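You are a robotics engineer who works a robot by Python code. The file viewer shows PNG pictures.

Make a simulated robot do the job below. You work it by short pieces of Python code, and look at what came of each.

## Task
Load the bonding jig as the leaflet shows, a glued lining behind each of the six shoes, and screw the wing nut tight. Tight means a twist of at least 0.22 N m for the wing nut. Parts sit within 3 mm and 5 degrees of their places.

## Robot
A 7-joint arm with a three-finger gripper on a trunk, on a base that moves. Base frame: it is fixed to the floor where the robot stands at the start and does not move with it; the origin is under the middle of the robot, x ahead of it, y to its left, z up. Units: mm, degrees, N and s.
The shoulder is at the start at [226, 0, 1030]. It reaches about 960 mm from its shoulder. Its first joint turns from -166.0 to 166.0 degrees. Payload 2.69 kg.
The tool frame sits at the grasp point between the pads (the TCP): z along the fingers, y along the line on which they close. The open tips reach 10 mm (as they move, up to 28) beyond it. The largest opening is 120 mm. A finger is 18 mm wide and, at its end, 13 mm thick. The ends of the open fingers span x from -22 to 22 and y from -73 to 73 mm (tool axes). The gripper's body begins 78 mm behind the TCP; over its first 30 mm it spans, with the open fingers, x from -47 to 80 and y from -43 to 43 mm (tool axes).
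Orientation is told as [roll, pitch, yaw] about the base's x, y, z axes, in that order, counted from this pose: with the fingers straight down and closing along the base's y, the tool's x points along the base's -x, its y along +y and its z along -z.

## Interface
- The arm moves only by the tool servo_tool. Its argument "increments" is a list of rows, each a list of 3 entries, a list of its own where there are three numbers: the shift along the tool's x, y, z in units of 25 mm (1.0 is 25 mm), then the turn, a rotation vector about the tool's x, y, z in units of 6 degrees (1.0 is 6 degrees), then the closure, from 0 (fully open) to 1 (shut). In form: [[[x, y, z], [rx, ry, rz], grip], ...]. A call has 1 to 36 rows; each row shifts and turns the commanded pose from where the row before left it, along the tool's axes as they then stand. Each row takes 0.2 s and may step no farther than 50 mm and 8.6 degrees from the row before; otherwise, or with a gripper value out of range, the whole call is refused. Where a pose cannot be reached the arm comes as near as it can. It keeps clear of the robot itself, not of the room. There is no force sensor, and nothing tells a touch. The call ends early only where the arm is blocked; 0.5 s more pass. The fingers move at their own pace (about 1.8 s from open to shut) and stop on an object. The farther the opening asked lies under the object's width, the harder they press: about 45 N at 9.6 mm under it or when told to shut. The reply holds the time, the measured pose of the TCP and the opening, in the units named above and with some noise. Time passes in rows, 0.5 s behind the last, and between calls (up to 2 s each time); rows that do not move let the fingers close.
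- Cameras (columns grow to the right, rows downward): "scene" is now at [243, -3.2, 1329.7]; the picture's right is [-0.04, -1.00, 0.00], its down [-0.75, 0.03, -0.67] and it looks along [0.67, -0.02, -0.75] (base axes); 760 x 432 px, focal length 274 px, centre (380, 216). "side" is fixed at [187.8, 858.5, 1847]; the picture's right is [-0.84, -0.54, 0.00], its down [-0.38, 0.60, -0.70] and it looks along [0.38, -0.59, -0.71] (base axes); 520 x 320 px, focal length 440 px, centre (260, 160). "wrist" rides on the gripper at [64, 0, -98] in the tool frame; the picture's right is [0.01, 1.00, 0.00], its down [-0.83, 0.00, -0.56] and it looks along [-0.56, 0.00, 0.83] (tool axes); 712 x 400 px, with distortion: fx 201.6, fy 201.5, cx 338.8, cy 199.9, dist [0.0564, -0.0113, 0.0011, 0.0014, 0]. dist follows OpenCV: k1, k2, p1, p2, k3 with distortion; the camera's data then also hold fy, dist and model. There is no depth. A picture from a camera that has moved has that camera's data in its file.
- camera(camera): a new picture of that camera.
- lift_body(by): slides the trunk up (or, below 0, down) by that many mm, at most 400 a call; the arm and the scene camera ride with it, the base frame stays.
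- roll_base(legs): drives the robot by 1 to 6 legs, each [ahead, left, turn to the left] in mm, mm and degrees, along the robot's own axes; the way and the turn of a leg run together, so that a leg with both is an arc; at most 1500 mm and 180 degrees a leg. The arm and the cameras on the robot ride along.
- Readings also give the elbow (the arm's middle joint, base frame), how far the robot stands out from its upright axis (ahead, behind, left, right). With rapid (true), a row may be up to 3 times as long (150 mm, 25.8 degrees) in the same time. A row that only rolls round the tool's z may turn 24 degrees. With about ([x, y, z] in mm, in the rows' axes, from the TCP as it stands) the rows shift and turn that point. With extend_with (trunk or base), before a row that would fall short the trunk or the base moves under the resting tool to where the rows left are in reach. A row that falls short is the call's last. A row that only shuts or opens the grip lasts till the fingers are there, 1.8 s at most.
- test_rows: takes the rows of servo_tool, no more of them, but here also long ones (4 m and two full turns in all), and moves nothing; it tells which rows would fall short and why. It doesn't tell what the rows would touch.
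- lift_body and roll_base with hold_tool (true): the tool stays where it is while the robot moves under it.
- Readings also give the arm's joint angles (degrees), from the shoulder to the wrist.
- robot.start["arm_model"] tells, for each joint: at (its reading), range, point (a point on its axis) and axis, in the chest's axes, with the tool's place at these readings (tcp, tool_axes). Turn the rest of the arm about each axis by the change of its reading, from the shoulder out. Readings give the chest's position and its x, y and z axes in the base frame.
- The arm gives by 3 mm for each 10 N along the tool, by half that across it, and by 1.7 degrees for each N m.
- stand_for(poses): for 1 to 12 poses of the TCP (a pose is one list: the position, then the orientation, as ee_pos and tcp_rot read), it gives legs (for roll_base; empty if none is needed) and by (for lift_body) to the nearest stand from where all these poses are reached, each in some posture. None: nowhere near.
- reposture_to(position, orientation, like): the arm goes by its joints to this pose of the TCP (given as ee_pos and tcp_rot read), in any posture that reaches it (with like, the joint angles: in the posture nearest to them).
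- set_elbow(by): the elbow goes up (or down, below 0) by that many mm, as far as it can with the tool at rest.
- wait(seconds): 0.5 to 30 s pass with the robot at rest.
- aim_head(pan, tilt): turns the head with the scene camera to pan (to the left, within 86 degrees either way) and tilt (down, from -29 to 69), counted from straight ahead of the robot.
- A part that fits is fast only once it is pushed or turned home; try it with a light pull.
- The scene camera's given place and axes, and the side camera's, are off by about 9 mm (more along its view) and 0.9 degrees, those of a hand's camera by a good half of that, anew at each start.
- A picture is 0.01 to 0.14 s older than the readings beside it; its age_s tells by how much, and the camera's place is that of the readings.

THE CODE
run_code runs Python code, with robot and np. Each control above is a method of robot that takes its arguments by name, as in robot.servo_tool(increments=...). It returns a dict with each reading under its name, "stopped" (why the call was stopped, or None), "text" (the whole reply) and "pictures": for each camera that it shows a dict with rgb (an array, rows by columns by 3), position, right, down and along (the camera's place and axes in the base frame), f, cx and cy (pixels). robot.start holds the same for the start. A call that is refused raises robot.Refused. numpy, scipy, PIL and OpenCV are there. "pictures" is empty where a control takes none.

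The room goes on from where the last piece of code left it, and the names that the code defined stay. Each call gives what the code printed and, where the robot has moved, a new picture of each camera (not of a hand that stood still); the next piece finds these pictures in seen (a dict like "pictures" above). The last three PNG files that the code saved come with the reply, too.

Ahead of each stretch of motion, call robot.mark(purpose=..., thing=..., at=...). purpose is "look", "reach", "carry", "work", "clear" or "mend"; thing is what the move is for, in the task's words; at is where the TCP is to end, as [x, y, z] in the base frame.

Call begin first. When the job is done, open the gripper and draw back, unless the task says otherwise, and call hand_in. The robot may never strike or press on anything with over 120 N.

Request:
begin()

```text
The code runs in /workdir/runs/start0.
time_s: 0.0
ee_pos: [401.6, 262.0, 1050.4]
tcp_rot: [0.0, -0.1, -0.2]
width: 119.7
joint angles: [7.9, 103.7, -52.7, 122.7, -56.1, 111.5, -53.8]
elbow: [570.1, -21.2, 1136.5]
trunk travel left (down, up): [-607.0, 6.0]
robot x, y, heading: [0.5, -3.2, -0.0]
stands out: [646.0, 306.0, 344.0, 306.0]
chest position: [125.7, 0.3, 1029.9]
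chest axes: [[1.0, 0.0, 0.0], [0.0, 1.0, 0.0], [0.0, 0.0, 1.0]]
head pan, tilt: [-2.1, 48.3]
at 0 s; pictures: scene, wrist, side
```

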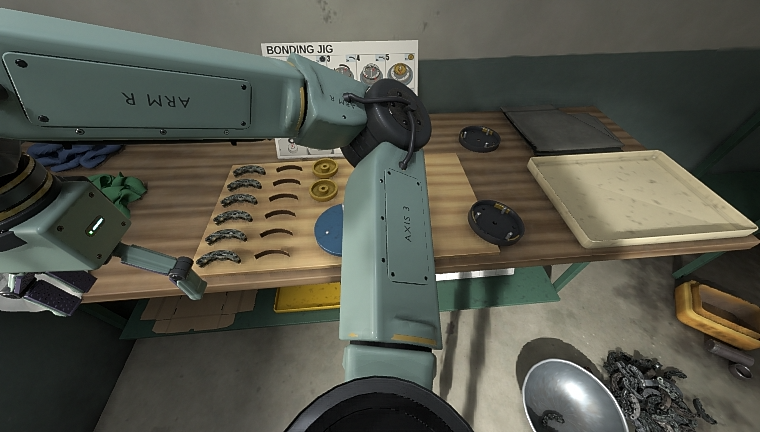

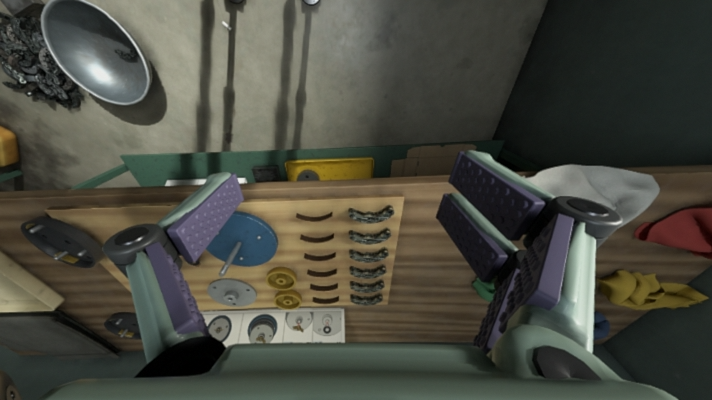

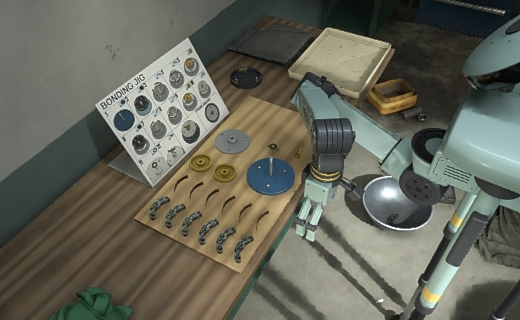

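```python
from PIL import Image
import cv2, json
print(robot.start.keys())
for k,v in robot.start.items():
    if k!='pictures': print(k, v)
P=robot.start['pictures']
for k,p in P.items():
    print(k,{a:b for a,b in p.items() if a!='rgb'}, p['rgb'].shape)
def up(rgb,box,s,name):
    x0,y0,x1,y1=box
    im=Image.fromarray(rgb[y0:y1,x0:x1]).resize(((x1-x0)*s,(y1-y0)*s),Image.LANCZOS)
    im.save(name)
up(P['side']['rgb'],(85,25,245,195),6,'a.png')
up(P['side']['rgb'],(125,110,325,280),6,'b.png')
up(P['scene']['rgb'],(180,30,540,290),3,'c.png')
```

```text
dict_keys(['stopped', 'text', 'time_s', 'ee_pos', 'tcp_rot', 'width', 'joint angles', 'elbow', 'trunk travel left (down, up)', 'robot x, y, heading', 'stands out', 'chest position', 'chest axes', 'head pan, tilt', 'pictures', 'arm_model'])
stopped None
text time_s: 0.0
ee_pos: [401.6, 262.0, 1050.4]
tcp_rot: [0.0, -0.1, -0.2]
width: 119.7
joint angles: [7.9, 103.7, -52.7, 122.7, -56.1, 111.5, -53.8]
elbow: [570.1, -21.2, 1136.5]
trunk travel left (down, up): [-607.0, 6.0]
robot x, y, heading: [0.5, -3.2, -0.0]
stands out: [646.0, 306.0, 344.0, 306.0]
chest position: [125.7, 0.3, 1029.9]
chest axes: [[1.0, 0.0, 0.0], [0.0, 1.0, 0.0], [0.0, 0.0, 1.0]]
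head pan, tilt: [-2.1, 48.3]
time_s 0.0
ee_pos [401.6, 262.0, 1050.4]
tcp_rot [0.0, -0.1, -0.2]
width 119.7
joint angles [7.9, 103.7, -52.7, 122.7, -56.1, 111.5, -53.8]
elbow [570.1, -21.2, 1136.5]
trunk travel left (down, up) [-607.0, 6.0]
robot x, y, heading [0.5, -3.2, -0.0]
stands out [646.0, 306.0, 344.0, 306.0]
chest position [125.7, 0.3, 1029.9]
chest axes [[1.0, 0.0, 0.0], [0.0, 1.0, 0.0], [0.0, 0.0, 1.0]]
head pan, tilt [-2.1, 48.3]
arm_model {'at': [7.9, 103.73, -52.67, 122.72, -56.15, 111.53, -53.84], 'range': [[-164.0, 164.0], [-66.0, 124.0], [-147.0, 147.0], [2.0, 147.0], [-164.0, 164.0], [-115.0, 115.0], [-172.0, 172.0]], 'point': [[100.0, 0.0, 100.0], [100.0, 0.0, 0.0], [203.9, -14.4, 25.6], [445.2, -19.6, 106.2], [410.0, 78.4, 166.8], [275.8, 262.4, 256.7], [275.8, 262.4, 186.7]], 'axis': [[0.0, 0.0, -1.0], [-0.1375, -0.9905, 0.0], [0.9622, -0.1336, 0.2373], [-0.2703, -0.5747, 0.7724], [-0.5481, 0.7514, 0.3673], [-0.8079, -0.5893, 0.0], [-0.0003, 0.0003, -1.0]], 'slides': [False, False, False, False, False, False, False], 'tcp': [275.8, 262.4, 21.3], 'tool_axes': [[-1.0, 0.0009, 0.0003], [0.0009, 1.0, 0.0003], [-0.0003, 0.0003, -1.0]]}
scene {'position': array([ 243. ,   -3.2, 1329.7]), 'right': array([-0.0372, -0.9993,  0.    ]), 'down': array([-0.7455,  0.0278, -0.6659]), 'along': array([ 0.6654, -0.0248, -0.7461]), 'f': 274.3, 'cx': 380.0, 'cy': 216.0, 'age_s': 0.096} (432, 760, 3)
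wrist {'position': array([ 337.7,  263. , 1148.5]), 'right': array([-0.0047,  1.    ,  0.0014]), 'down': array([0.8317, 0.0031, 0.5552]), 'along': array([ 0.5552,  0.0038, -0.8317]), 'f': 201.6, 'cx': 338.8, 'cy': 199.9, 'fy': 201.5, 'dist': array([ 0.0564, -0.0113,  0.0011,  0.0014,  0.    ]), 'model': 'radial', 'age_s': 0.1} (400, 712, 3)
side {'position': array([ 187.8,  858.5, 1847. ]), 'right': array([-0.8438, -0.5367,  0.    ]), 'down': array([-0.3813,  0.5995, -0.7037]), 'along': array([ 0.3777, -0.5938, -0.7105]), 'f': 439.6, 'cx': 260.0, 'cy': 160.0, 'age_s': 0.116} (320, 520, 3)
at 0 s; pictures: a.png, b.png, c.png
```

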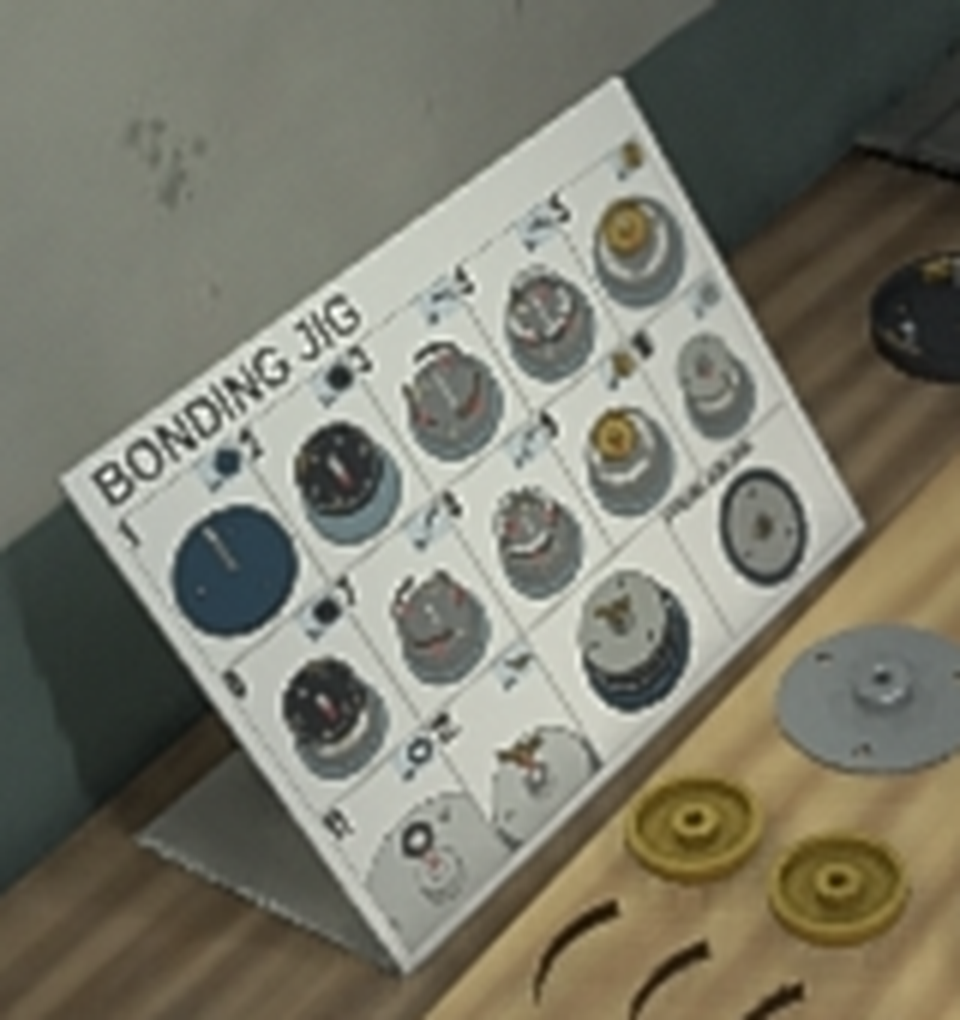

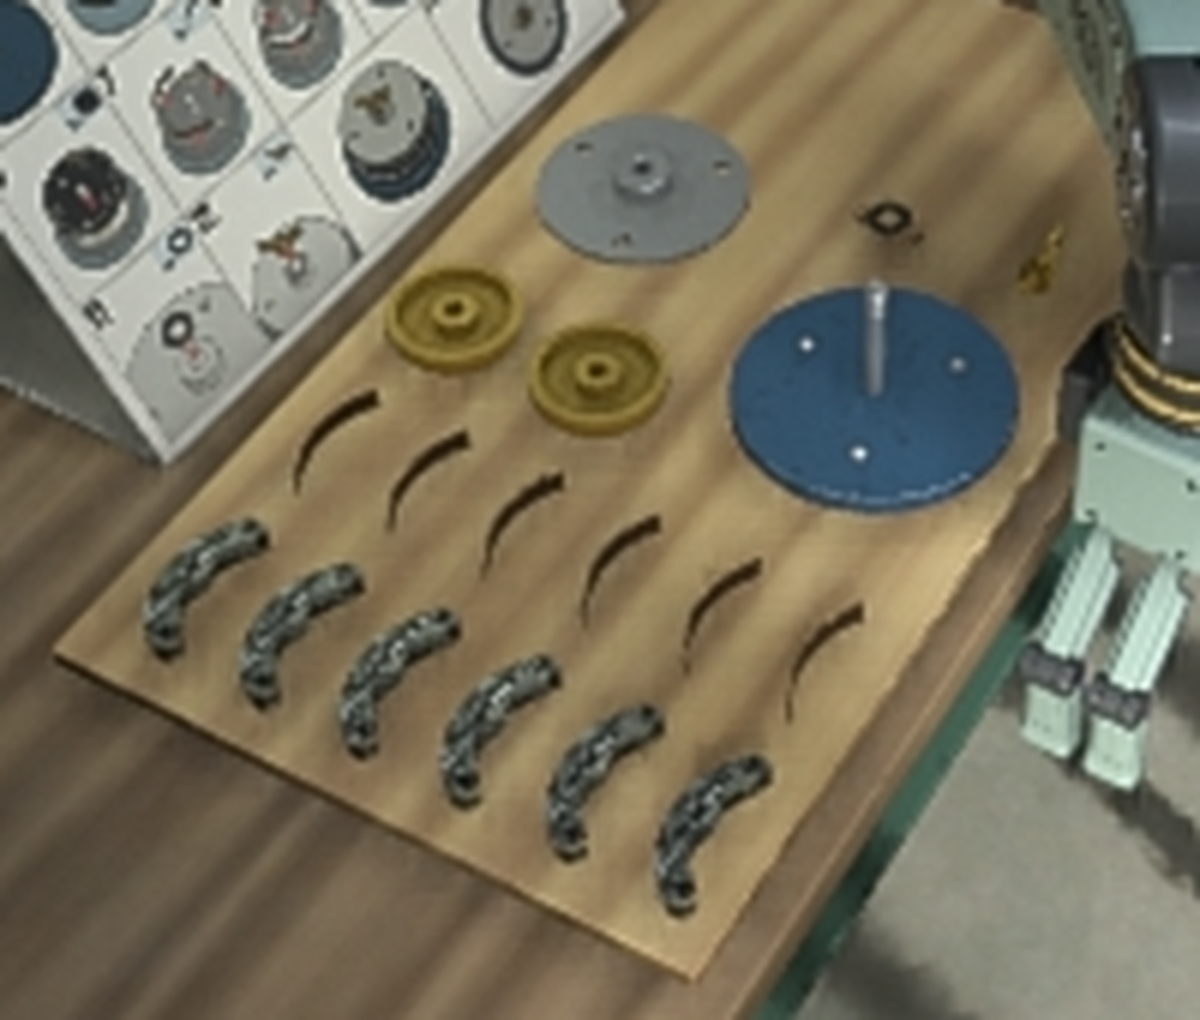

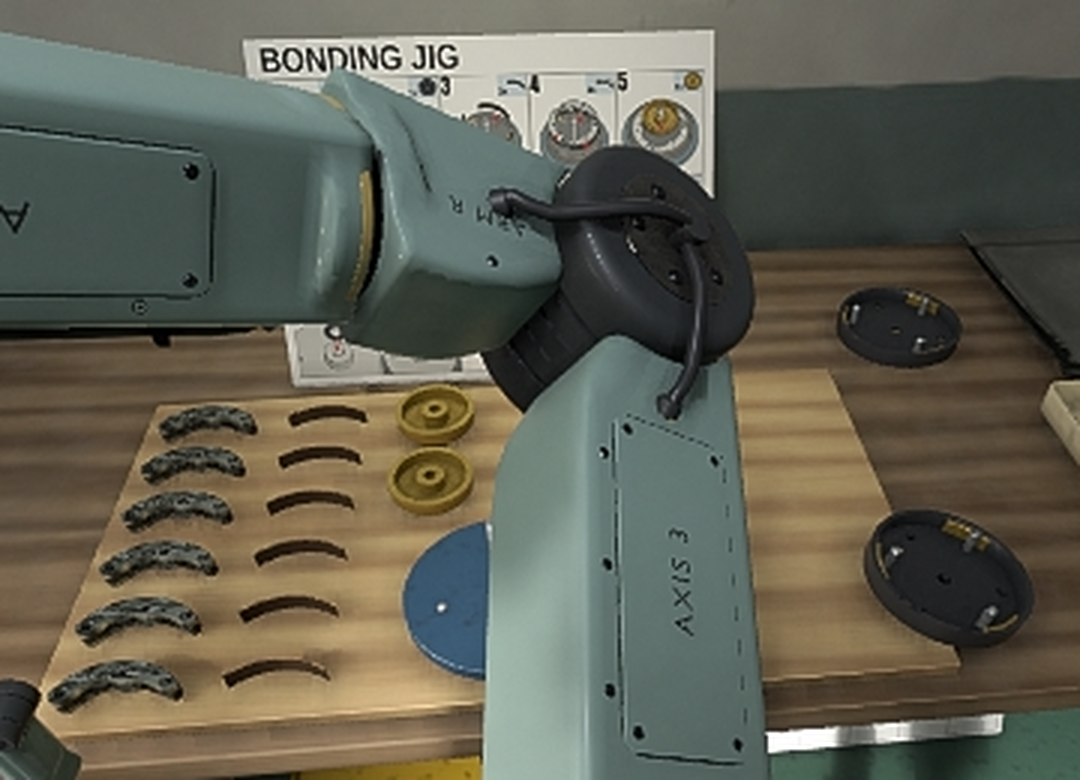

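```python
import os
print(os.getcwd(), os.listdir('.'))
from scipy.spatial.transform import Rotation as Rot
from scipy.optimize import least_squares
np.set_printoptions(precision=2,suppress=True,linewidth=150)
def camR(p): return np.array([p['right'],p['down'],p['along']],float)
def Kmat(p): return np.array([[p['f'],0,p['cx']],[0,p.get('fy',p['f']),p['cy']],[0,0,1.]])
def ray(p,uv):
    uv=np.array(uv,float).reshape(-1,1,2)
    n=cv2.undistortPointsIter(uv,Kmat(p),np.array(p.get('dist',np.zeros(5)),float),None,None,(3,50,1e-9)).reshape(-1,2)
    d=np.c_[n,np.ones(len(n))]@camR(p)
    return d/np.linalg.norm(d,axis=1)[:,None]
def proj(p,X):
    X=np.array(X,float).reshape(-1,3)
    c=(X-p['position'])@camR(p).T
    x=c[:,0]/c[:,2]; y=c[:,1]/c[:,2]
    k1,k2,p1,p2,k3=p.get('dist',np.zeros(5))
    r2=x*x+y*y; g=1+k1*r2+k2*r2**2+k3*r2**3
    xd=x*g+2*p1*x*y+p2*(r2+2*x*x); yd=y*g+p1*(r2+2*y*y)+2*p2*x*y
    return np.c_[p['f']*xd+p['cx'],p.get('fy',p['f'])*yd+p['cy']]
def onz(p,uv,z):
    d=ray(p,uv); t=(z-p['position'][2])/d[:,2]
    return p['position']+d*t[:,None]
def tri(obs):
    A=np.zeros((3,3));b=np.zeros(3)
    for p,uv in obs:
        d=ray(p,uv)[0]; M=np.eye(3)-np.outer(d,d); A+=M; b+=M@p['position']
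    X=np.linalg.solve(A,b)
    return X,[ (proj(p,X)[0]-np.array(uv)).round(1) for p,uv in obs]
up(P['wrist']['rgb'],(160,170,420,350),5,'a.png')
sc,sd,wr=P['scene'],P['side'],P['wrist']
print('cone near',tri([(sc,(180+431/3,30+474/3)),(sd,(125+596/6,110+370/6))]))
print('cone far',tri([(sc,(180+435/3,30+408/3)),(sd,(125+454/6,110+310/6))]))
print('board corner far left',tri([(sc,(180+157/3,30+405/3)),(sd,(125+55/6,110+655/6))]))
print('pin',tri([(sc,(180+441/3,30+607/3)),(sd,(125+858/6,110+453/6))]))
print('leaf TL',tri([(sc,(180+243/3,30+38/3)),(sd,(85+62/6,25+480/6))]))
print('leaf TR',tri([(sc,(180+714/3,30+30/3)),(sd,(85+620/6,25+76/6))]))
print('leaf BL',tri([(sc,(180+292/3,30+387/3)),(sd,(85+405/6,25+973/6))]))
```

```text
/workdir/runs/start0 ['now.json', '.link', '.new', 'a.png', '.mark', 'c.png', '.shown', 'printed.txt', 'pics', 'b.png']
cone near (array([785.98, 124.12, 841.72]), [array([ 0.3, -1. ]), array([0.3, 0.8])])
cone far (array([875.86, 129.31, 842.98]), [array([ 0.2, -0.6]), array([0.2, 0.5])])
board corner far left (array([904.79, 404.64, 830.14]), [array([ 0., -0.]), array([0., 0.])])
pin (array([637.88, 101.41, 842.75]), [array([ 0.5, -1.9]), array([0.8, 1.3])])
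leaf TL (array([1093.93,  286.51, 1088.1 ]), [array([-0.2,  0.6]), array([-0.1, -0.6])])
leaf TR (array([1109.08, -140.11, 1085.62]), [array([-0.3,  0.7]), array([ 0. , -0.5])])
leaf BL (array([944.75, 283.34, 822.84]), [array([ 0.4, -1.2]), array([0.4, 1.1])])
at 0 s; pictures: a.png
```

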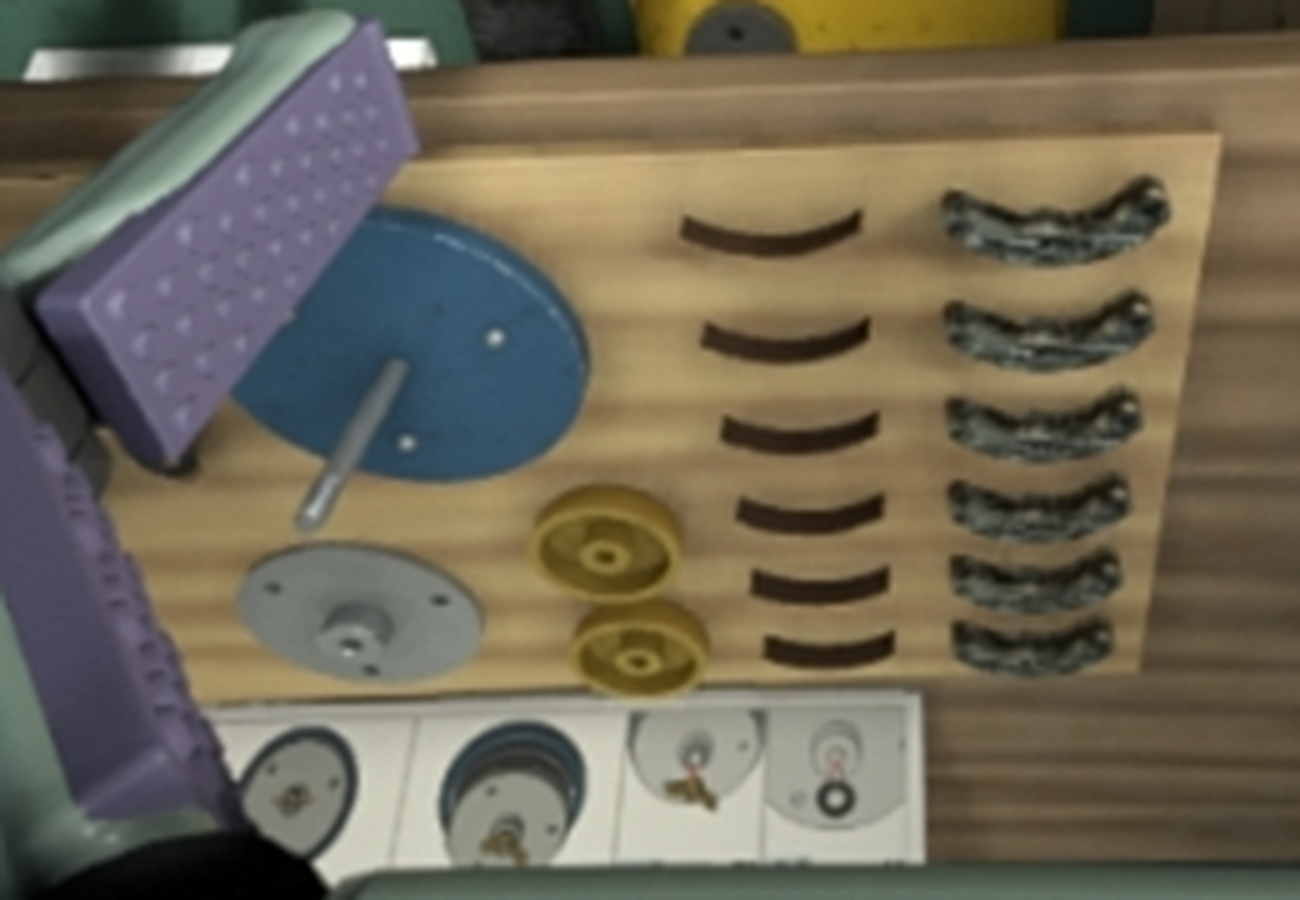

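```python
R0=np.diag([-1.,1,-1])
def rpy2R(rpy): return Rot.from_euler('xyz',rpy,degrees=True).as_matrix()@R0
def R2rpy(R): return Rot.from_matrix(R@R0.T).as_euler('xyz',degrees=True)
print('ring far',tri([(sc,(180+896/3,30+328/3)),(sd,(245,79))]))
print('ring near',onz(sc,[(180+945/3,30+578/3)],830))
print('ring near rim',onz(sc,[(180+865/3,30+560/3),(180+1032/3,30+590/3)],850))
print('stud base',onz(sd,[(125+876/6,110+392/6)],838))
print('top plate',onz(sd,[(125+643/6,110+188/6)],832))
print('washer',onz(sd,[(125+888/6,110+218/6)],832))
print('nut',onz(sd,[(125+1042/6,110+262/6)],838))
for uv in [(205,420),(192,462),(178,508),(158,560),(138,617),(115,683)]:
    print('shoe',onz(sc,[(180+uv[0]/3,30+uv[1]/3)],838))
for uv in [(328,412),(320,452),(310,497),(300,546),(288,602),(275,667)]:
    print('lining',onz(sc,[(180+uv[0]/3,30+uv[1]/3)],836))
print('table edge',onz(sc,[(100,300),(700,252)],822))
print('shelf edge',onz(sc,[(122,338),(560,300)],250))
poses=[[950,-260,850,0,0,0],[630,-240,850,0,0,0],[650,40,860,0,0,0],[650,40,960,0,0,0],[880,340,840,0,0,90],[590,330,840,0,0,90],[880,220,840,0,0,90],[840,0,850,0,0,0]]
r=robot.stand_for(poses=poses); print(r)
up(sc['rgb'],(440,110,550,260),7,'a.png')
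up(sd['rgb'],(215,55,275,100),12,'b.png')
```

```text
ring far (array([1038.46, -365.44,  811.35]), [array([-0.1,  0.2]), array([-0. , -0.2])])
ring near [[ 657.09 -293.65  830.  ]]
ring near rim [[ 661.04 -225.52  850.  ]
 [ 626.32 -343.92  850.  ]]
stud base [[659.03  53.66 838.  ]]
top plate [[854.88 -14.31 832.  ]]
washer [[725.21 -67.6  832.  ]]
nut [[632.93 -77.43 838.  ]]
shoe [[869.44 345.73 838.  ]]
shoe [[810.03 340.64 838.  ]]
shoe [[751.52 335.43 838.  ]]
shoe [[692.52 333.5  838.  ]]
shoe [[634.97 330.17 838.  ]]
shoe [[576.17 326.66 838.  ]]
lining [[879.8  233.11 836.  ]]
lining [[821.76 229.8  836.  ]]
lining [[762.94 227.31 836.  ]]
lining [[705.49 224.15 836.  ]]
lining [[646.98 221.37 836.  ]]
lining [[587.01 217.85 836.  ]]
table edge [[ 496.88  533.23  822.  ]
 [ 562.28 -726.19  822.  ]]
shelf edge [[ 625.06  957.59  250.  ]
 [ 712.02 -766.98  250.  ]]
{'stopped': None, 'text': 'legs: [[225.0, -75.0, 0.0]]\nby: -100.0', 'legs': [[225.0, -75.0, 0.0]], 'by': -100.0, 'pictures': {}}
at 0 s; pictures: scene, wrist, side, a.png, b.png
```

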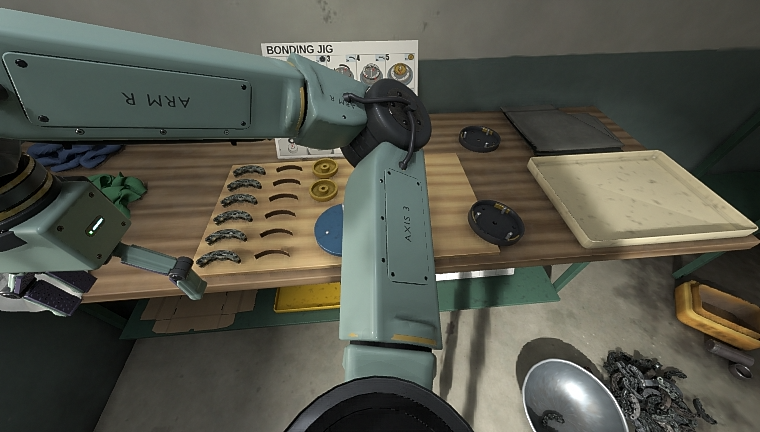

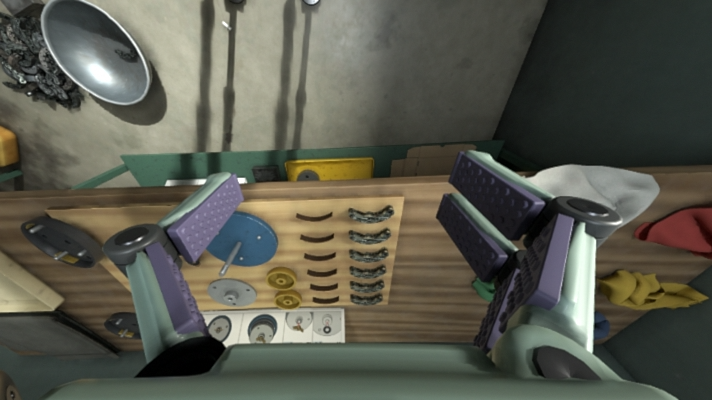

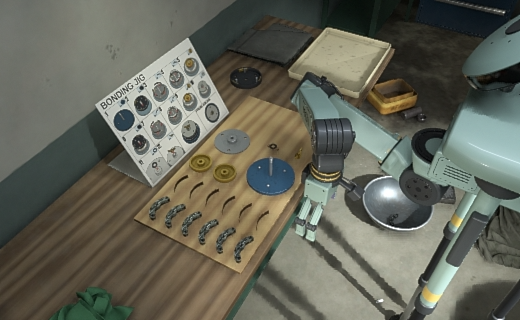

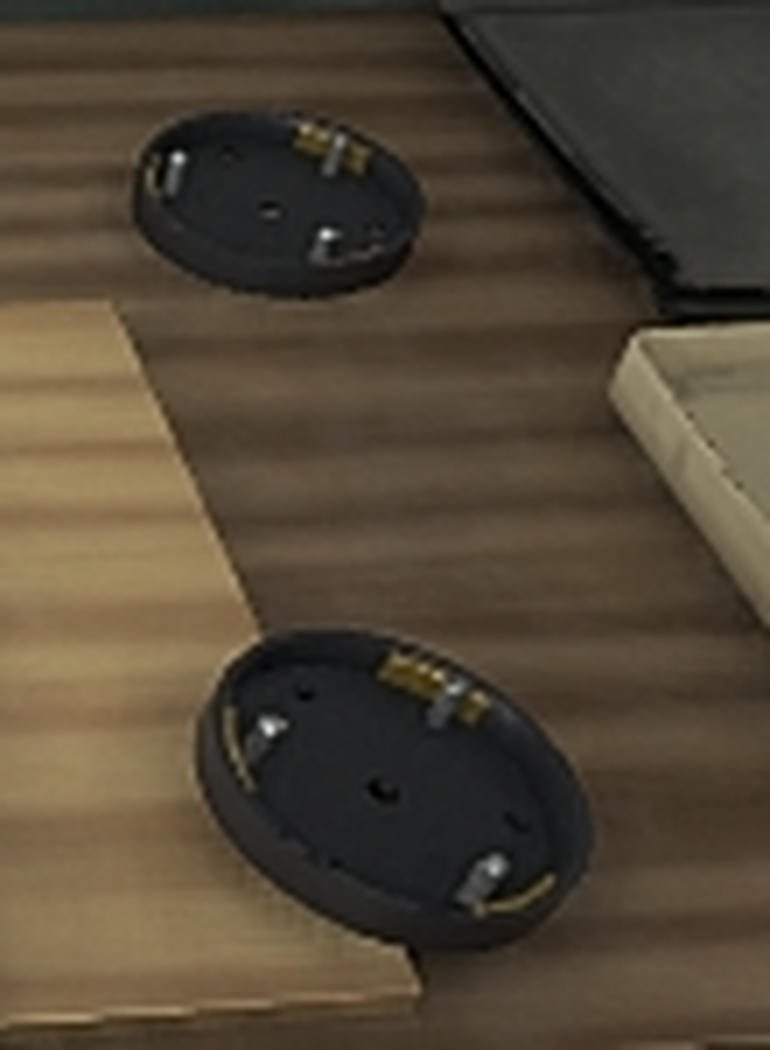

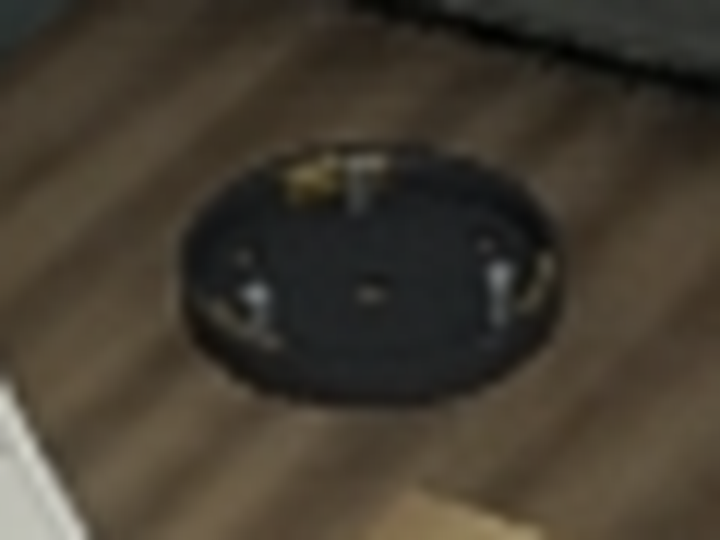

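```python
rs=[robot.camera(camera='wrist') for i in range(6)]
print(rs[0].keys()); print(rs[0]['text'])
for r in rs:
    p=r['pictures']['wrist']; print(r.get('ee_pos'),r.get('tcp_rot'),r.get('width'),r.get('time_s'),p['position'],p['along'])
print(open('now.json').read()[:600]); print(os.listdir('pics')[:20])
```

```text
dict_keys(['stopped', 'text', 'taken', 'pictures'])
taken
None None None None [ 337.7  263.  1148.5] [ 0.56  0.   -0.83]
None None None None [ 337.7  263.  1148.5] [ 0.56  0.   -0.83]
None None None None [ 337.7  263.  1148.5] [ 0.56  0.   -0.83]
None None None None [ 337.7  263.  1148.5] [ 0.56  0.   -0.83]
None None None None [ 337.7  263.  1148.5] [ 0.56  0.   -0.83]
None None None None [ 337.7  263.  1148.5] [ 0.56  0.   -0.83]
{"scene": "pics/003_scene", "wrist": "pics/003_wrist", "side": "pics/003_side"}
['001_scene.png', '007_wrist.png', '005_wrist.json', '000_scene.png', '003_side.png', '004_wrist.json', '009_wrist.png', '007_wrist.json', '000_wrist.json', '000_scene.json', '004_wrist.png', '005_wrist.png', '001_wrist.json', '001_side.png', '001_side.json', '003_side.json', '001_wrist.png', '008_wrist.png', '003_scene.json', '003_scene.png']
at 0 s; pictures: none, as the robot has not moved
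```

```python
a=np.array([r['pictures']['wrist']['rgb'] for r in rs],float)
print('noise',a.std(0).mean())
AM=robot.start['arm_model']
def fk(q,chest,heading=0):
    T=np.eye(4); pts=[]
    for i in range(7):
        ax=np.array(AM['axis'][i]);ax=ax/np.linalg.norm(ax);pt=np.array(AM['point'][i])
        pts.append(T[:3,:3]@pt+T[:3,3])
        Ri=Rot.from_rotvec(ax*np.radians(q[i]-AM['at'][i])).as_matrix()
        Ti=np.eye(4);Ti[:3,:3]=Ri;Ti[:3,3]=pt-Ri@pt
        T=T@Ti
    H=Rot.from_euler('z',heading,degrees=True).as_matrix()
    p=H@(T[:3,:3]@np.array(AM['tcp'])+T[:3,3])+chest
    R=H@T[:3,:3]@np.array(AM['tool_axes']).T
    return p,R,np.array(pts)@H.T+chest
LO=np.array(AM['range'])[:,0];HI=np.array(AM['range'])[:,1]
def ik(p,R,q0,chest,w=0.02):
    def f(q):
        pp,RR,_=fk(q,chest)
        return np.r_[pp-p,Rot.from_matrix(RR@R.T).as_rotvec()*300,w*(q-q0)]
    s=least_squares(f,np.clip(q0,LO+.1,HI-.1),bounds=(LO,HI))
    return s.x,np.linalg.norm(s.fun[:6])
q0=np.array(AM['at'])
ch=np.array([125.7+160,-40,1030])
for name,p,rpy in [('leaf',[900,150,1020],[0,-30,0]),('ringN',[657,-294,850],[0,0,0]),('jig',[659,54,860],[0,0,0]),('jig hi',[659,54,980],[0,0,0]),('jig near',[600,54,860],[0,0,0]),('ringF',[970,-340,850],[0,0,0]),('shoeN',[576,327,850],[0,0,0]),('shoeF',[869,346,850],[0,0,0])]:
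    q,e=ik(np.array(p,float),rpy2R(rpy),q0,ch)
    print(name,q.round(0),round(e,1),fk(q,ch)[2][3].round(0))
print(rpy2R([0,-30,0]))
```

```text
noise 4.1160039898021585
leaf [  32.  106.  -72.  108.  -98.   95. -103.] 0.0 [ 695. -191. 1141.]
ringN [ 105.   78.  -74.  129.  -90.  109. -157.] 0.0 [ 330. -392.  966.]
jig [ 50.  81. -73. 143. -82. 107. -87.] 0.0 [ 643. -290.  985.]
jig hi [ 43.  90. -54. 135. -63. 115. -83.] 0.0 [ 667. -267. 1049.]
jig near [ 47.  82. -72. 147. -76. 107. -79.] 23.3 [ 655. -279.  993.]
ringF [  59.   93.  -86.   65.  -90.   94. -172.] 16.2 [ 600. -331. 1052.]
shoeN [ -2.  90. -81. 121. -85.  97. -56.] 0.0 [ 744.   10. 1038.]
shoeF [  -2.   92.  -84.   73.  -90.   96. -105.] 0.0 [ 744.    9. 1047.]
[[-0.87  0.    0.5 ]
 [ 0.    1.    0.  ]
 [-0.5   0.   -0.87]]
at 0 s; pictures: none, as the robot has not moved
```

```python
print('bowl',onz(sc,[(520,370),(575,345)],0))
S={'r':None}
LOG=[]
def note(r):
    S['r']=r
    LOG.append({k:v for k,v in r.items() if k not in('pictures','text')})
    return r
def show(r=None):
    r=r or S['r']
    print({k:r.get(k) for k in ['stopped','time_s','ee_pos','tcp_rot','width','joint angles','elbow','chest position']})
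robot.mark(purpose='look',thing='leaflet',at=[566,135,1050])
r=note(robot.roll_base(legs=[[165,-127,0]])); print(r['text'])
```

```text
bowl [[ 513.54 -619.67    0.  ]
 [ 604.97 -909.69    0.  ]]
time_s: 1.9
ee_pos: [567.4, 138.2, 1051.1]
tcp_rot: [0.0, -0.1, -0.1]
width: 119.7
joint angles: [7.9, 103.7, -52.7, 122.7, -56.1, 111.5, -53.8]
elbow: [733.4, -144.8, 1134.5]
trunk travel left (down, up): [-607.0, 6.0]
robot x, y, heading: [163.2, -124.5, 0.2]
stands out: [646.0, 306.0, 344.0, 306.0]
chest position: [290.5, -124.4, 1029.3]
chest axes: [[1.0, 0.0015, -0.0003], [-0.0015, 1.0, 0.0002], [0.0003, -0.0002, 1.0]]
head pan, tilt: [-2.1, 48.3]
at 2 s; pictures: scene, wrist, side
```

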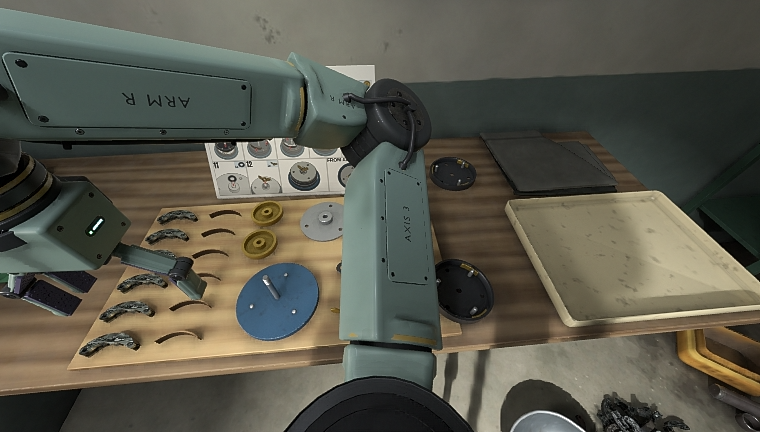

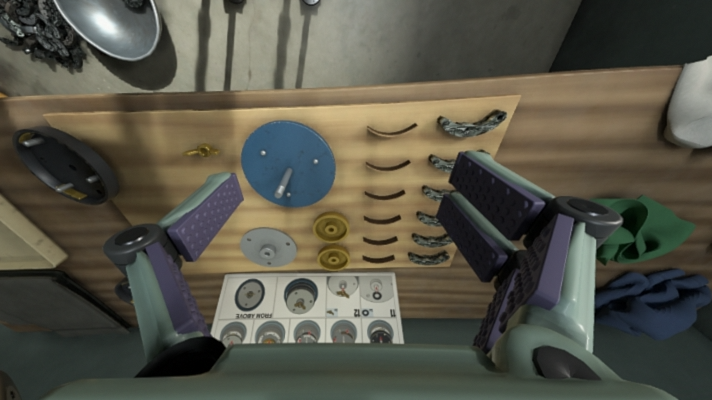

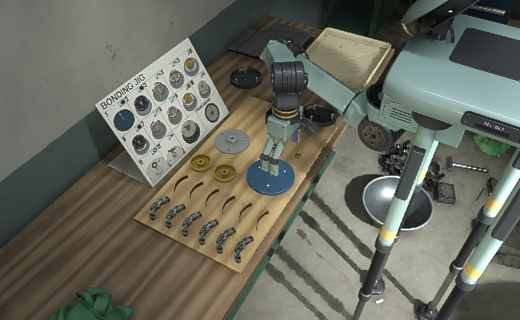

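```python
import pickle
SN={}
def snap(name,cam='wrist',n=10):
    ps=[robot.camera(camera=cam)['pictures'][cam] for i in range(n)]
    p=dict(ps[-1]); p['f32']=np.mean([q['rgb'] for q in ps[min(1,n-1):]],0).astype(np.float32)
    p['rgb']=np.clip(p['f32']+.5,0,255).astype(np.uint8)
    r=S['r']; p['tcp']=np.array(r['ee_pos'],float); p['R']=rpy2R(r['tcp_rot']); p['q']=np.array(r['joint angles']); p['width']=r['width']; p['cam']=cam
    p['cmd']=(CMD['p'].copy(),CMD['R'].copy())
    SN[name]=p
    pickle.dump(p,open('snap_%s.pkl'%name,'wb'))
    return p
def crop(p,box,s,name,gamma=1.0,flip=False,grid=0,pts=None,lines=None):
    x0,y0,x1,y1=box
    im=p['f32'] if 'f32' in p else p['rgb'].astype(np.float32)
    M=np.array([[s,0,-x0*s+(s-1)/2],[0,s,-y0*s+(s-1)/2]],float)
    o=cv2.warpAffine(im,M,(int((x1-x0)*s),int((y1-y0)*s)),flags=cv2.INTER_CUBIC)
    o=(255*(np.clip(o,0,255)/255)**gamma).astype(np.uint8).copy()
    T=lambda uv:np.asarray(uv,float).reshape(-1,2)@M[:,:2].T+M[:,2]
    if lines:
        for L,c in lines: cv2.polylines(o,[np.round(T(L)*16).astype(np.int32)],False,c,1,cv2.LINE_AA,4)
    if pts is not None:
        for u in T(pts): cv2.drawMarker(o,(int(round(u[0])),int(round(u[1]))),(255,0,0),cv2.MARKER_CROSS,9,1)
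    if grid:
        for x in range(-(-x0//grid)*grid,x1,grid):
            X=int(T([x,0])[0,0]); cv2.line(o,(X,0),(X,8),(255,255,0),1); cv2.putText(o,str(x),(X-12,20),0,.38,(255,255,0),1)
        for y in range(-(-y0//grid)*grid,y1,grid):
            Y=int(T([0,y])[0,1]); cv2.line(o,(0,Y),(8,Y),(255,255,0),1); cv2.putText(o,str(y),(10,Y+4),0,.38,(255,255,0),1)
    if flip: o=o[::-1,::-1]
    Image.fromarray(o).save(name); return o
CMD={'p':np.array(S['r']['ee_pos'],float),'R':rpy2R(S['r']['tcp_rot']),'g':0.0}
def plan(wps,v=42.,w=7.5,p0=None,R0_=None,g0=None,ease=True,minrows=1):
    """wps: list of (pos, R or rpy or None, grip or None); one flowing path, eased at both ends"""
    p=CMD['p'].copy() if p0 is None else np.array(p0,float); R=CMD['R'].copy() if R0_ is None else R0_; g=CMD['g'] if g0 is None else g0
    K=[(p,R,g)];T=[0]
    for wp in wps:
        pp=np.array(wp[0],float); RR=wp[1] if len(wp)>1 else None; gg=wp[2] if len(wp)>2 else None
        vv=wp[3] if len(wp)>3 else v
        RR=K[-1][1] if RR is None else (np.array(RR) if np.ndim(RR)==2 else rpy2R(RR)); gg=K[-1][2] if gg is None else gg
        d=np.linalg.norm(pp-K[-1][0]); a=np.degrees(np.linalg.norm(Rot.from_matrix(K[-1][1].T@RR).as_rotvec()))
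        T.append(T[-1]+max(d/vv,a/w,1e-3)); K.append((pp,RR,gg))
    tot=T[-1]
    ramp=min(2.0,tot) if ease else 0
    n=max(minrows,int(np.ceil(tot+ramp-1e-6))); ts=np.arange(1,n+1)/n*(tot+ramp)
    def sfun(t):
        if ramp==0: return t
        if t<ramp: return t*t/(2*ramp)
        if t>tot: return tot-(tot+ramp-t)**2/(2*ramp)
        return t-ramp/2
    poses=[]
    for t in ts:
        s=min(sfun(t),tot); i=min(max(np.searchsorted(T,s)-1,0),len(K)-2); u=(s-T[i])/(T[i+1]-T[i])
        rv=Rot.from_matrix(K[i][1].T@K[i+1][1]).as_rotvec()
        poses.append((K[i][0]*(1-u)+K[i+1][0]*u,K[i][1]@Rot.from_rotvec(rv*u).as_matrix(),K[i][2]*(1-u)+K[i+1][2]*u))
    return poses
def torows(poses):
    p,R=CMD['p'],CMD['R']; rows=[]
    for pp,RR,g in poses:
        rows.append([[float(x) for x in R.T@(pp-p)/25],[float(x) for x in np.degrees(Rot.from_matrix(R.T@RR).as_rotvec())/6],float(np.clip(g,0,1))]); p,R=pp,RR
    return rows
def test(poses):
    rows=torows(poses)
    if len(rows)>36: 
        k=int(np.ceil(len(poses)/35)); rows=torows(poses[k-1::k]+[poses[-1]])
    r=robot.test_rows(increments=rows); print(len(poses),'rows:',r['text']); return r
def run(poses,quiet=False,**kw):
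    for i in range(0,len(poses),36):
        ch=poses[i:i+36]
        r=note(robot.servo_tool(increments=torows(ch),**kw))
        CMD['p'],CMD['R'],CMD['g']=ch[-1][0].copy(),ch[-1][1].copy(),ch[-1][2]
        LOG[-1]['cmd']=(CMD['p'].copy(),CMD['R'].copy(),CMD['g'])
        if r['stopped']:
            print('STOPPED',r['text']); CMD['p']=np.array(r['ee_pos'],float); CMD['R']=rpy2R(r['tcp_rot']); raise RuntimeError('stopped')
    if not quiet:
        e=np.array(r['ee_pos'])-CMD['p']; er=np.degrees(Rot.from_matrix(rpy2R(r['tcp_rot'])@CMD['R'].T).as_rotvec())
        print('t',r['time_s'],'pos',r['ee_pos'],'rot',r['tcp_rot'],'w',r['width'],'err',e,er,'q',r['joint angles'],'elb',r['elbow'],'chest',r['chest position'])
    return r
snap('w1');snap('s1','scene');snap('d1','side')
poses=plan([([935,150,1010],[0,-32,0])])
test(poses)
Rl=rpy2R([0,-32,0]); cam=np.array([935,150,1010])+Rl@np.array([64,0,-98]); print(cam,Rl@np.array([-.56,0,.83]))
n=np.cross(np.array([1109,-140,1086])-[1094,286,1088],np.array([945,283,823])-[1094,286,1088]);n=n/np.linalg.norm(n);n*=np.sign(n[2]);print(n)
for nm,v in [('cam',[64,0,-98]),('tip',[-22,0,10]),('body',[-47,0,-78]),('body2',[-60,0,-200])]:
    X=np.array([935,150,1010])+Rl@np.array(v); print(nm,X,n@(X-[1094,286,1088]))
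crop(SN['s1'],(140,130,500,380),3,'a.png',grid=20);
```

```text
11 rows: every row is in reach
[ 828.79  150.   1059.19] [ 0.91  0.   -0.41]
[-0.87 -0.03  0.49]
cam [ 828.79  150.   1059.19] 221.36893649802954
tip [ 958.96  150.   1013.18] 85.43917353248926
body [ 933.52  150.   1101.05] 150.66102027841345
body2 [ 879.9  150.  1211.4] 251.45584079865426
at 2 s; pictures: scene, wrist, side, a.png
```

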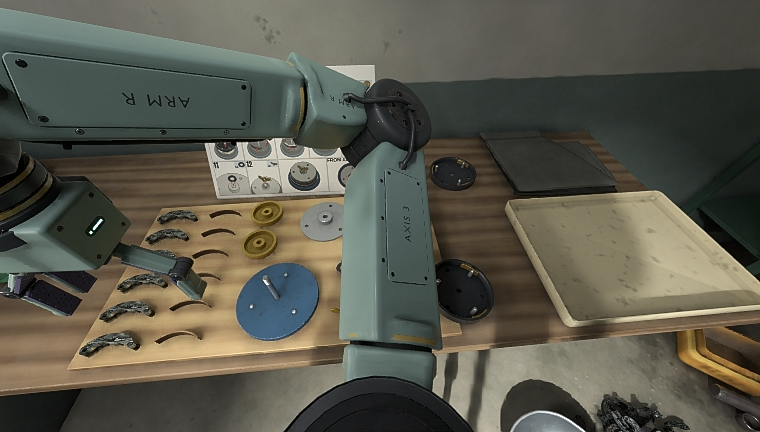

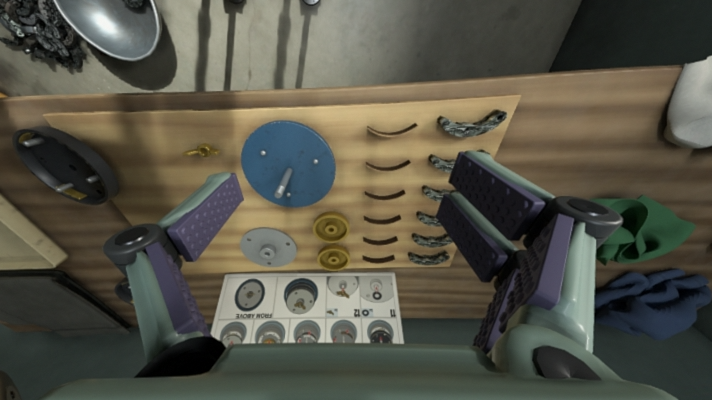

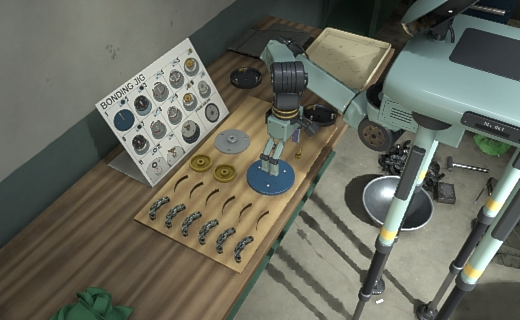

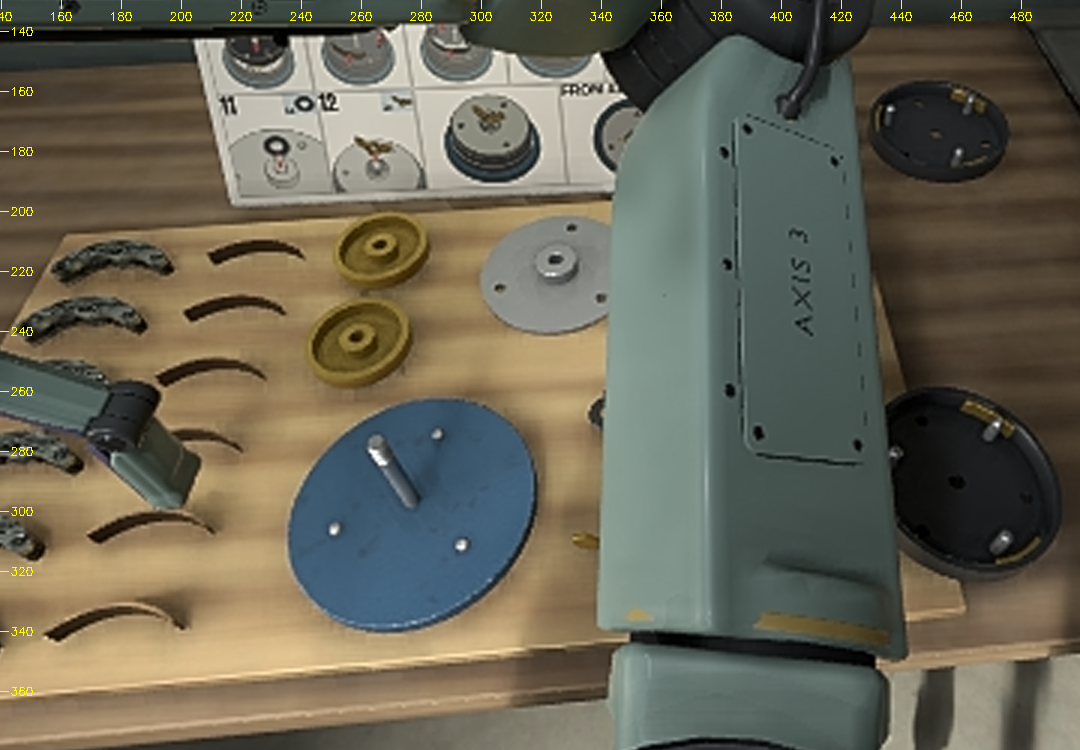

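```python
poses=plan([([995,55,1030],[0,-32,0])])
test(poses)
robot.mark(purpose='look',thing='leaflet',at=[995,55,1030])
run(poses)
snap('w2',n=16);snap('s2','scene');snap('d2','side')
crop(SN['w2'],(90,0,350,290),4,'a.png',flip=True);crop(SN['w2'],(330,0,620,290),4,'b.png',flip=True);
```

```text
13 rows: every row is in reach
t 5.4 pos [996.1, 57.6, 1029.0] rot [-0.2, -32.1, 0.1] w 119.7 err [ 1.1  2.6 -1. ] [-0.17 -0.1  -0.01] q [27.8, 105.9, -75.5, 92.3, -102.7, 90.5, -115.1] elb [713.0, -252.1, 1136.8] chest [290.8, -124.6, 1028.8]
at 5 s; pictures: scene, wrist, side, a.png, b.png
```

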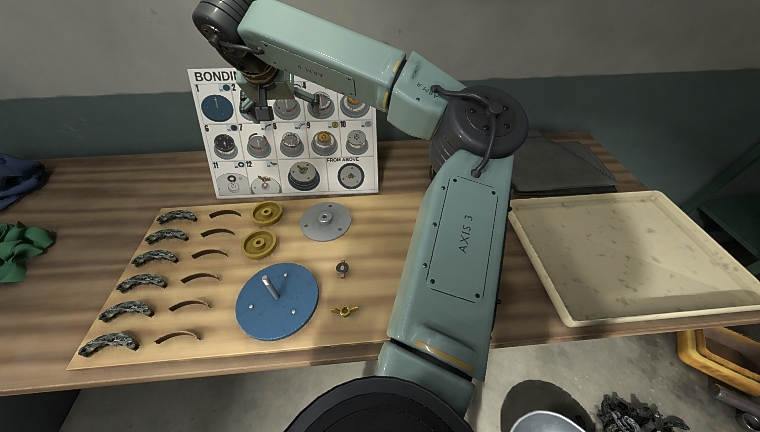

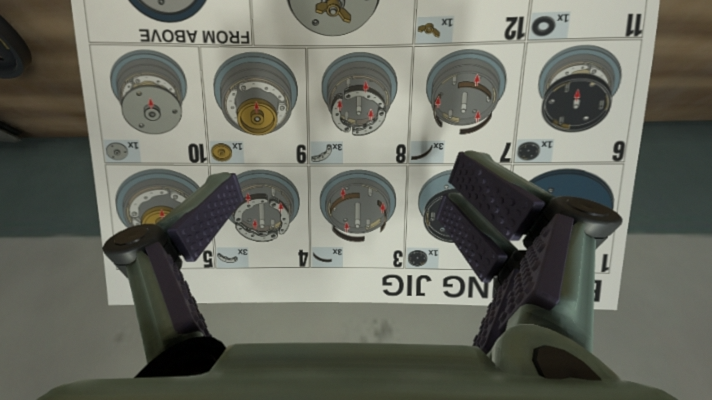

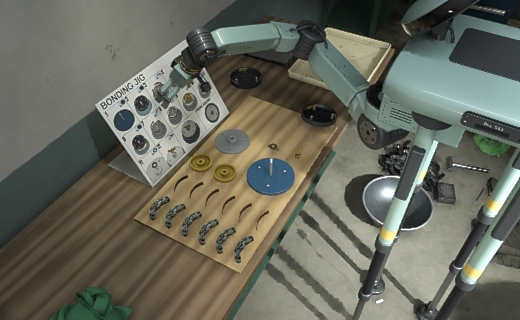

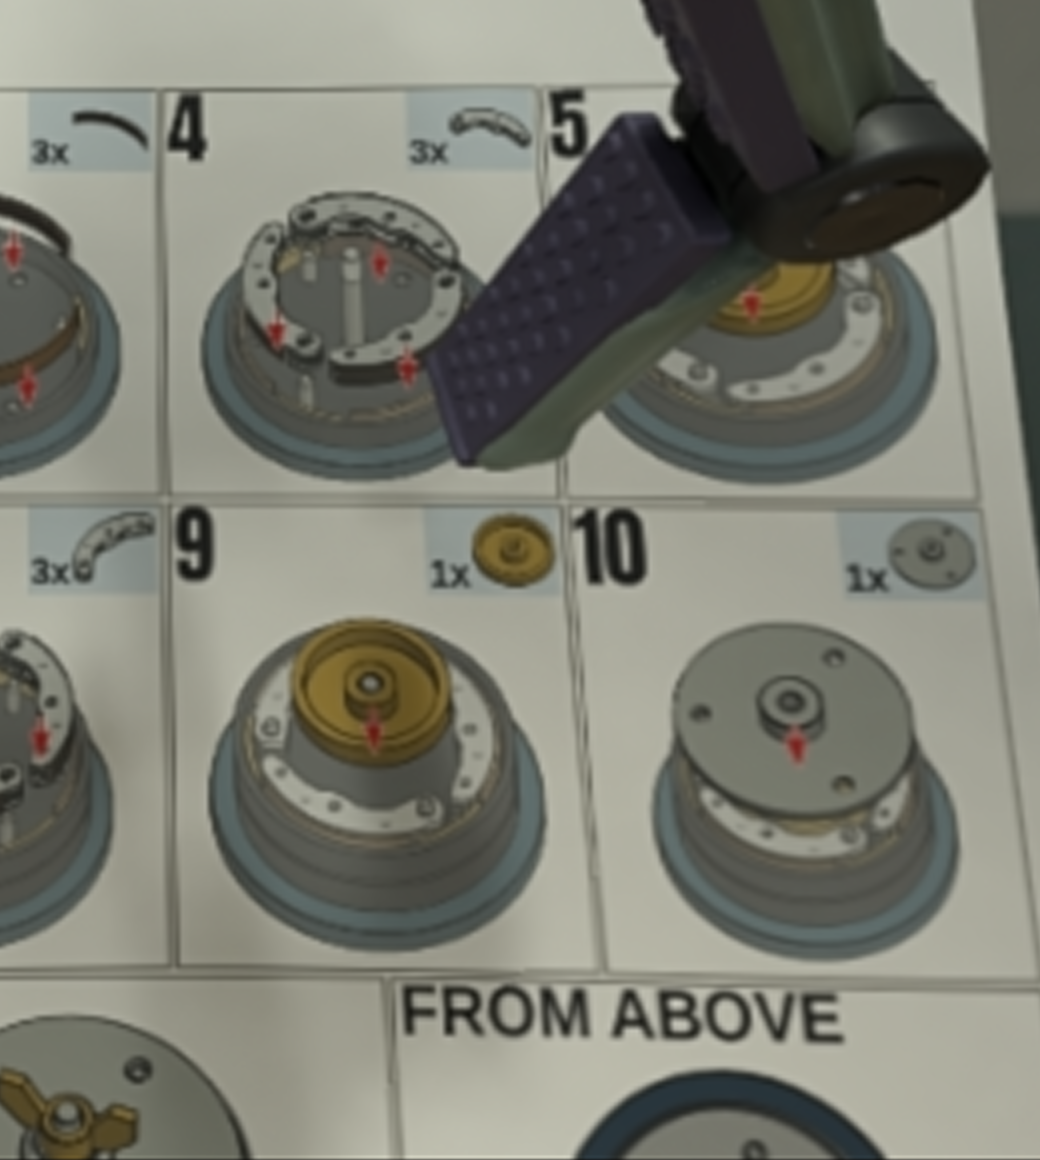

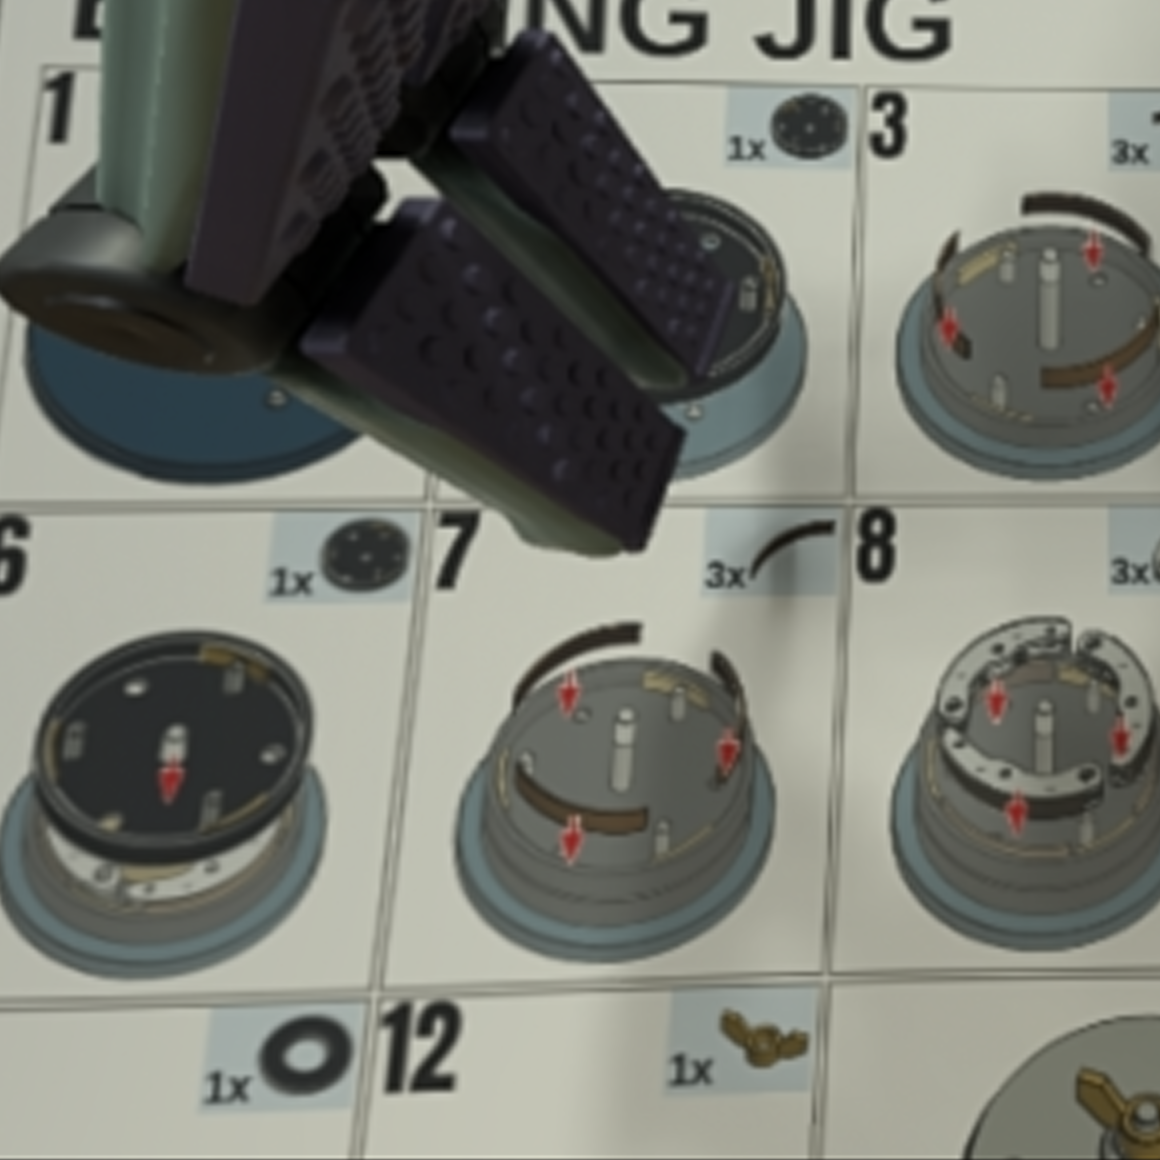

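```python
p=SN['w2']
crop(p,(215,160,410,260),7,'a.png',gamma=.7,flip=True);crop(p,(310,40,520,150),7,'b.png',gamma=.7,flip=True);crop(p,(95,40,310,145),7,'c.png',gamma=.7,flip=True);
```

```text
at 5 s; pictures: a.png, b.png, c.png
```

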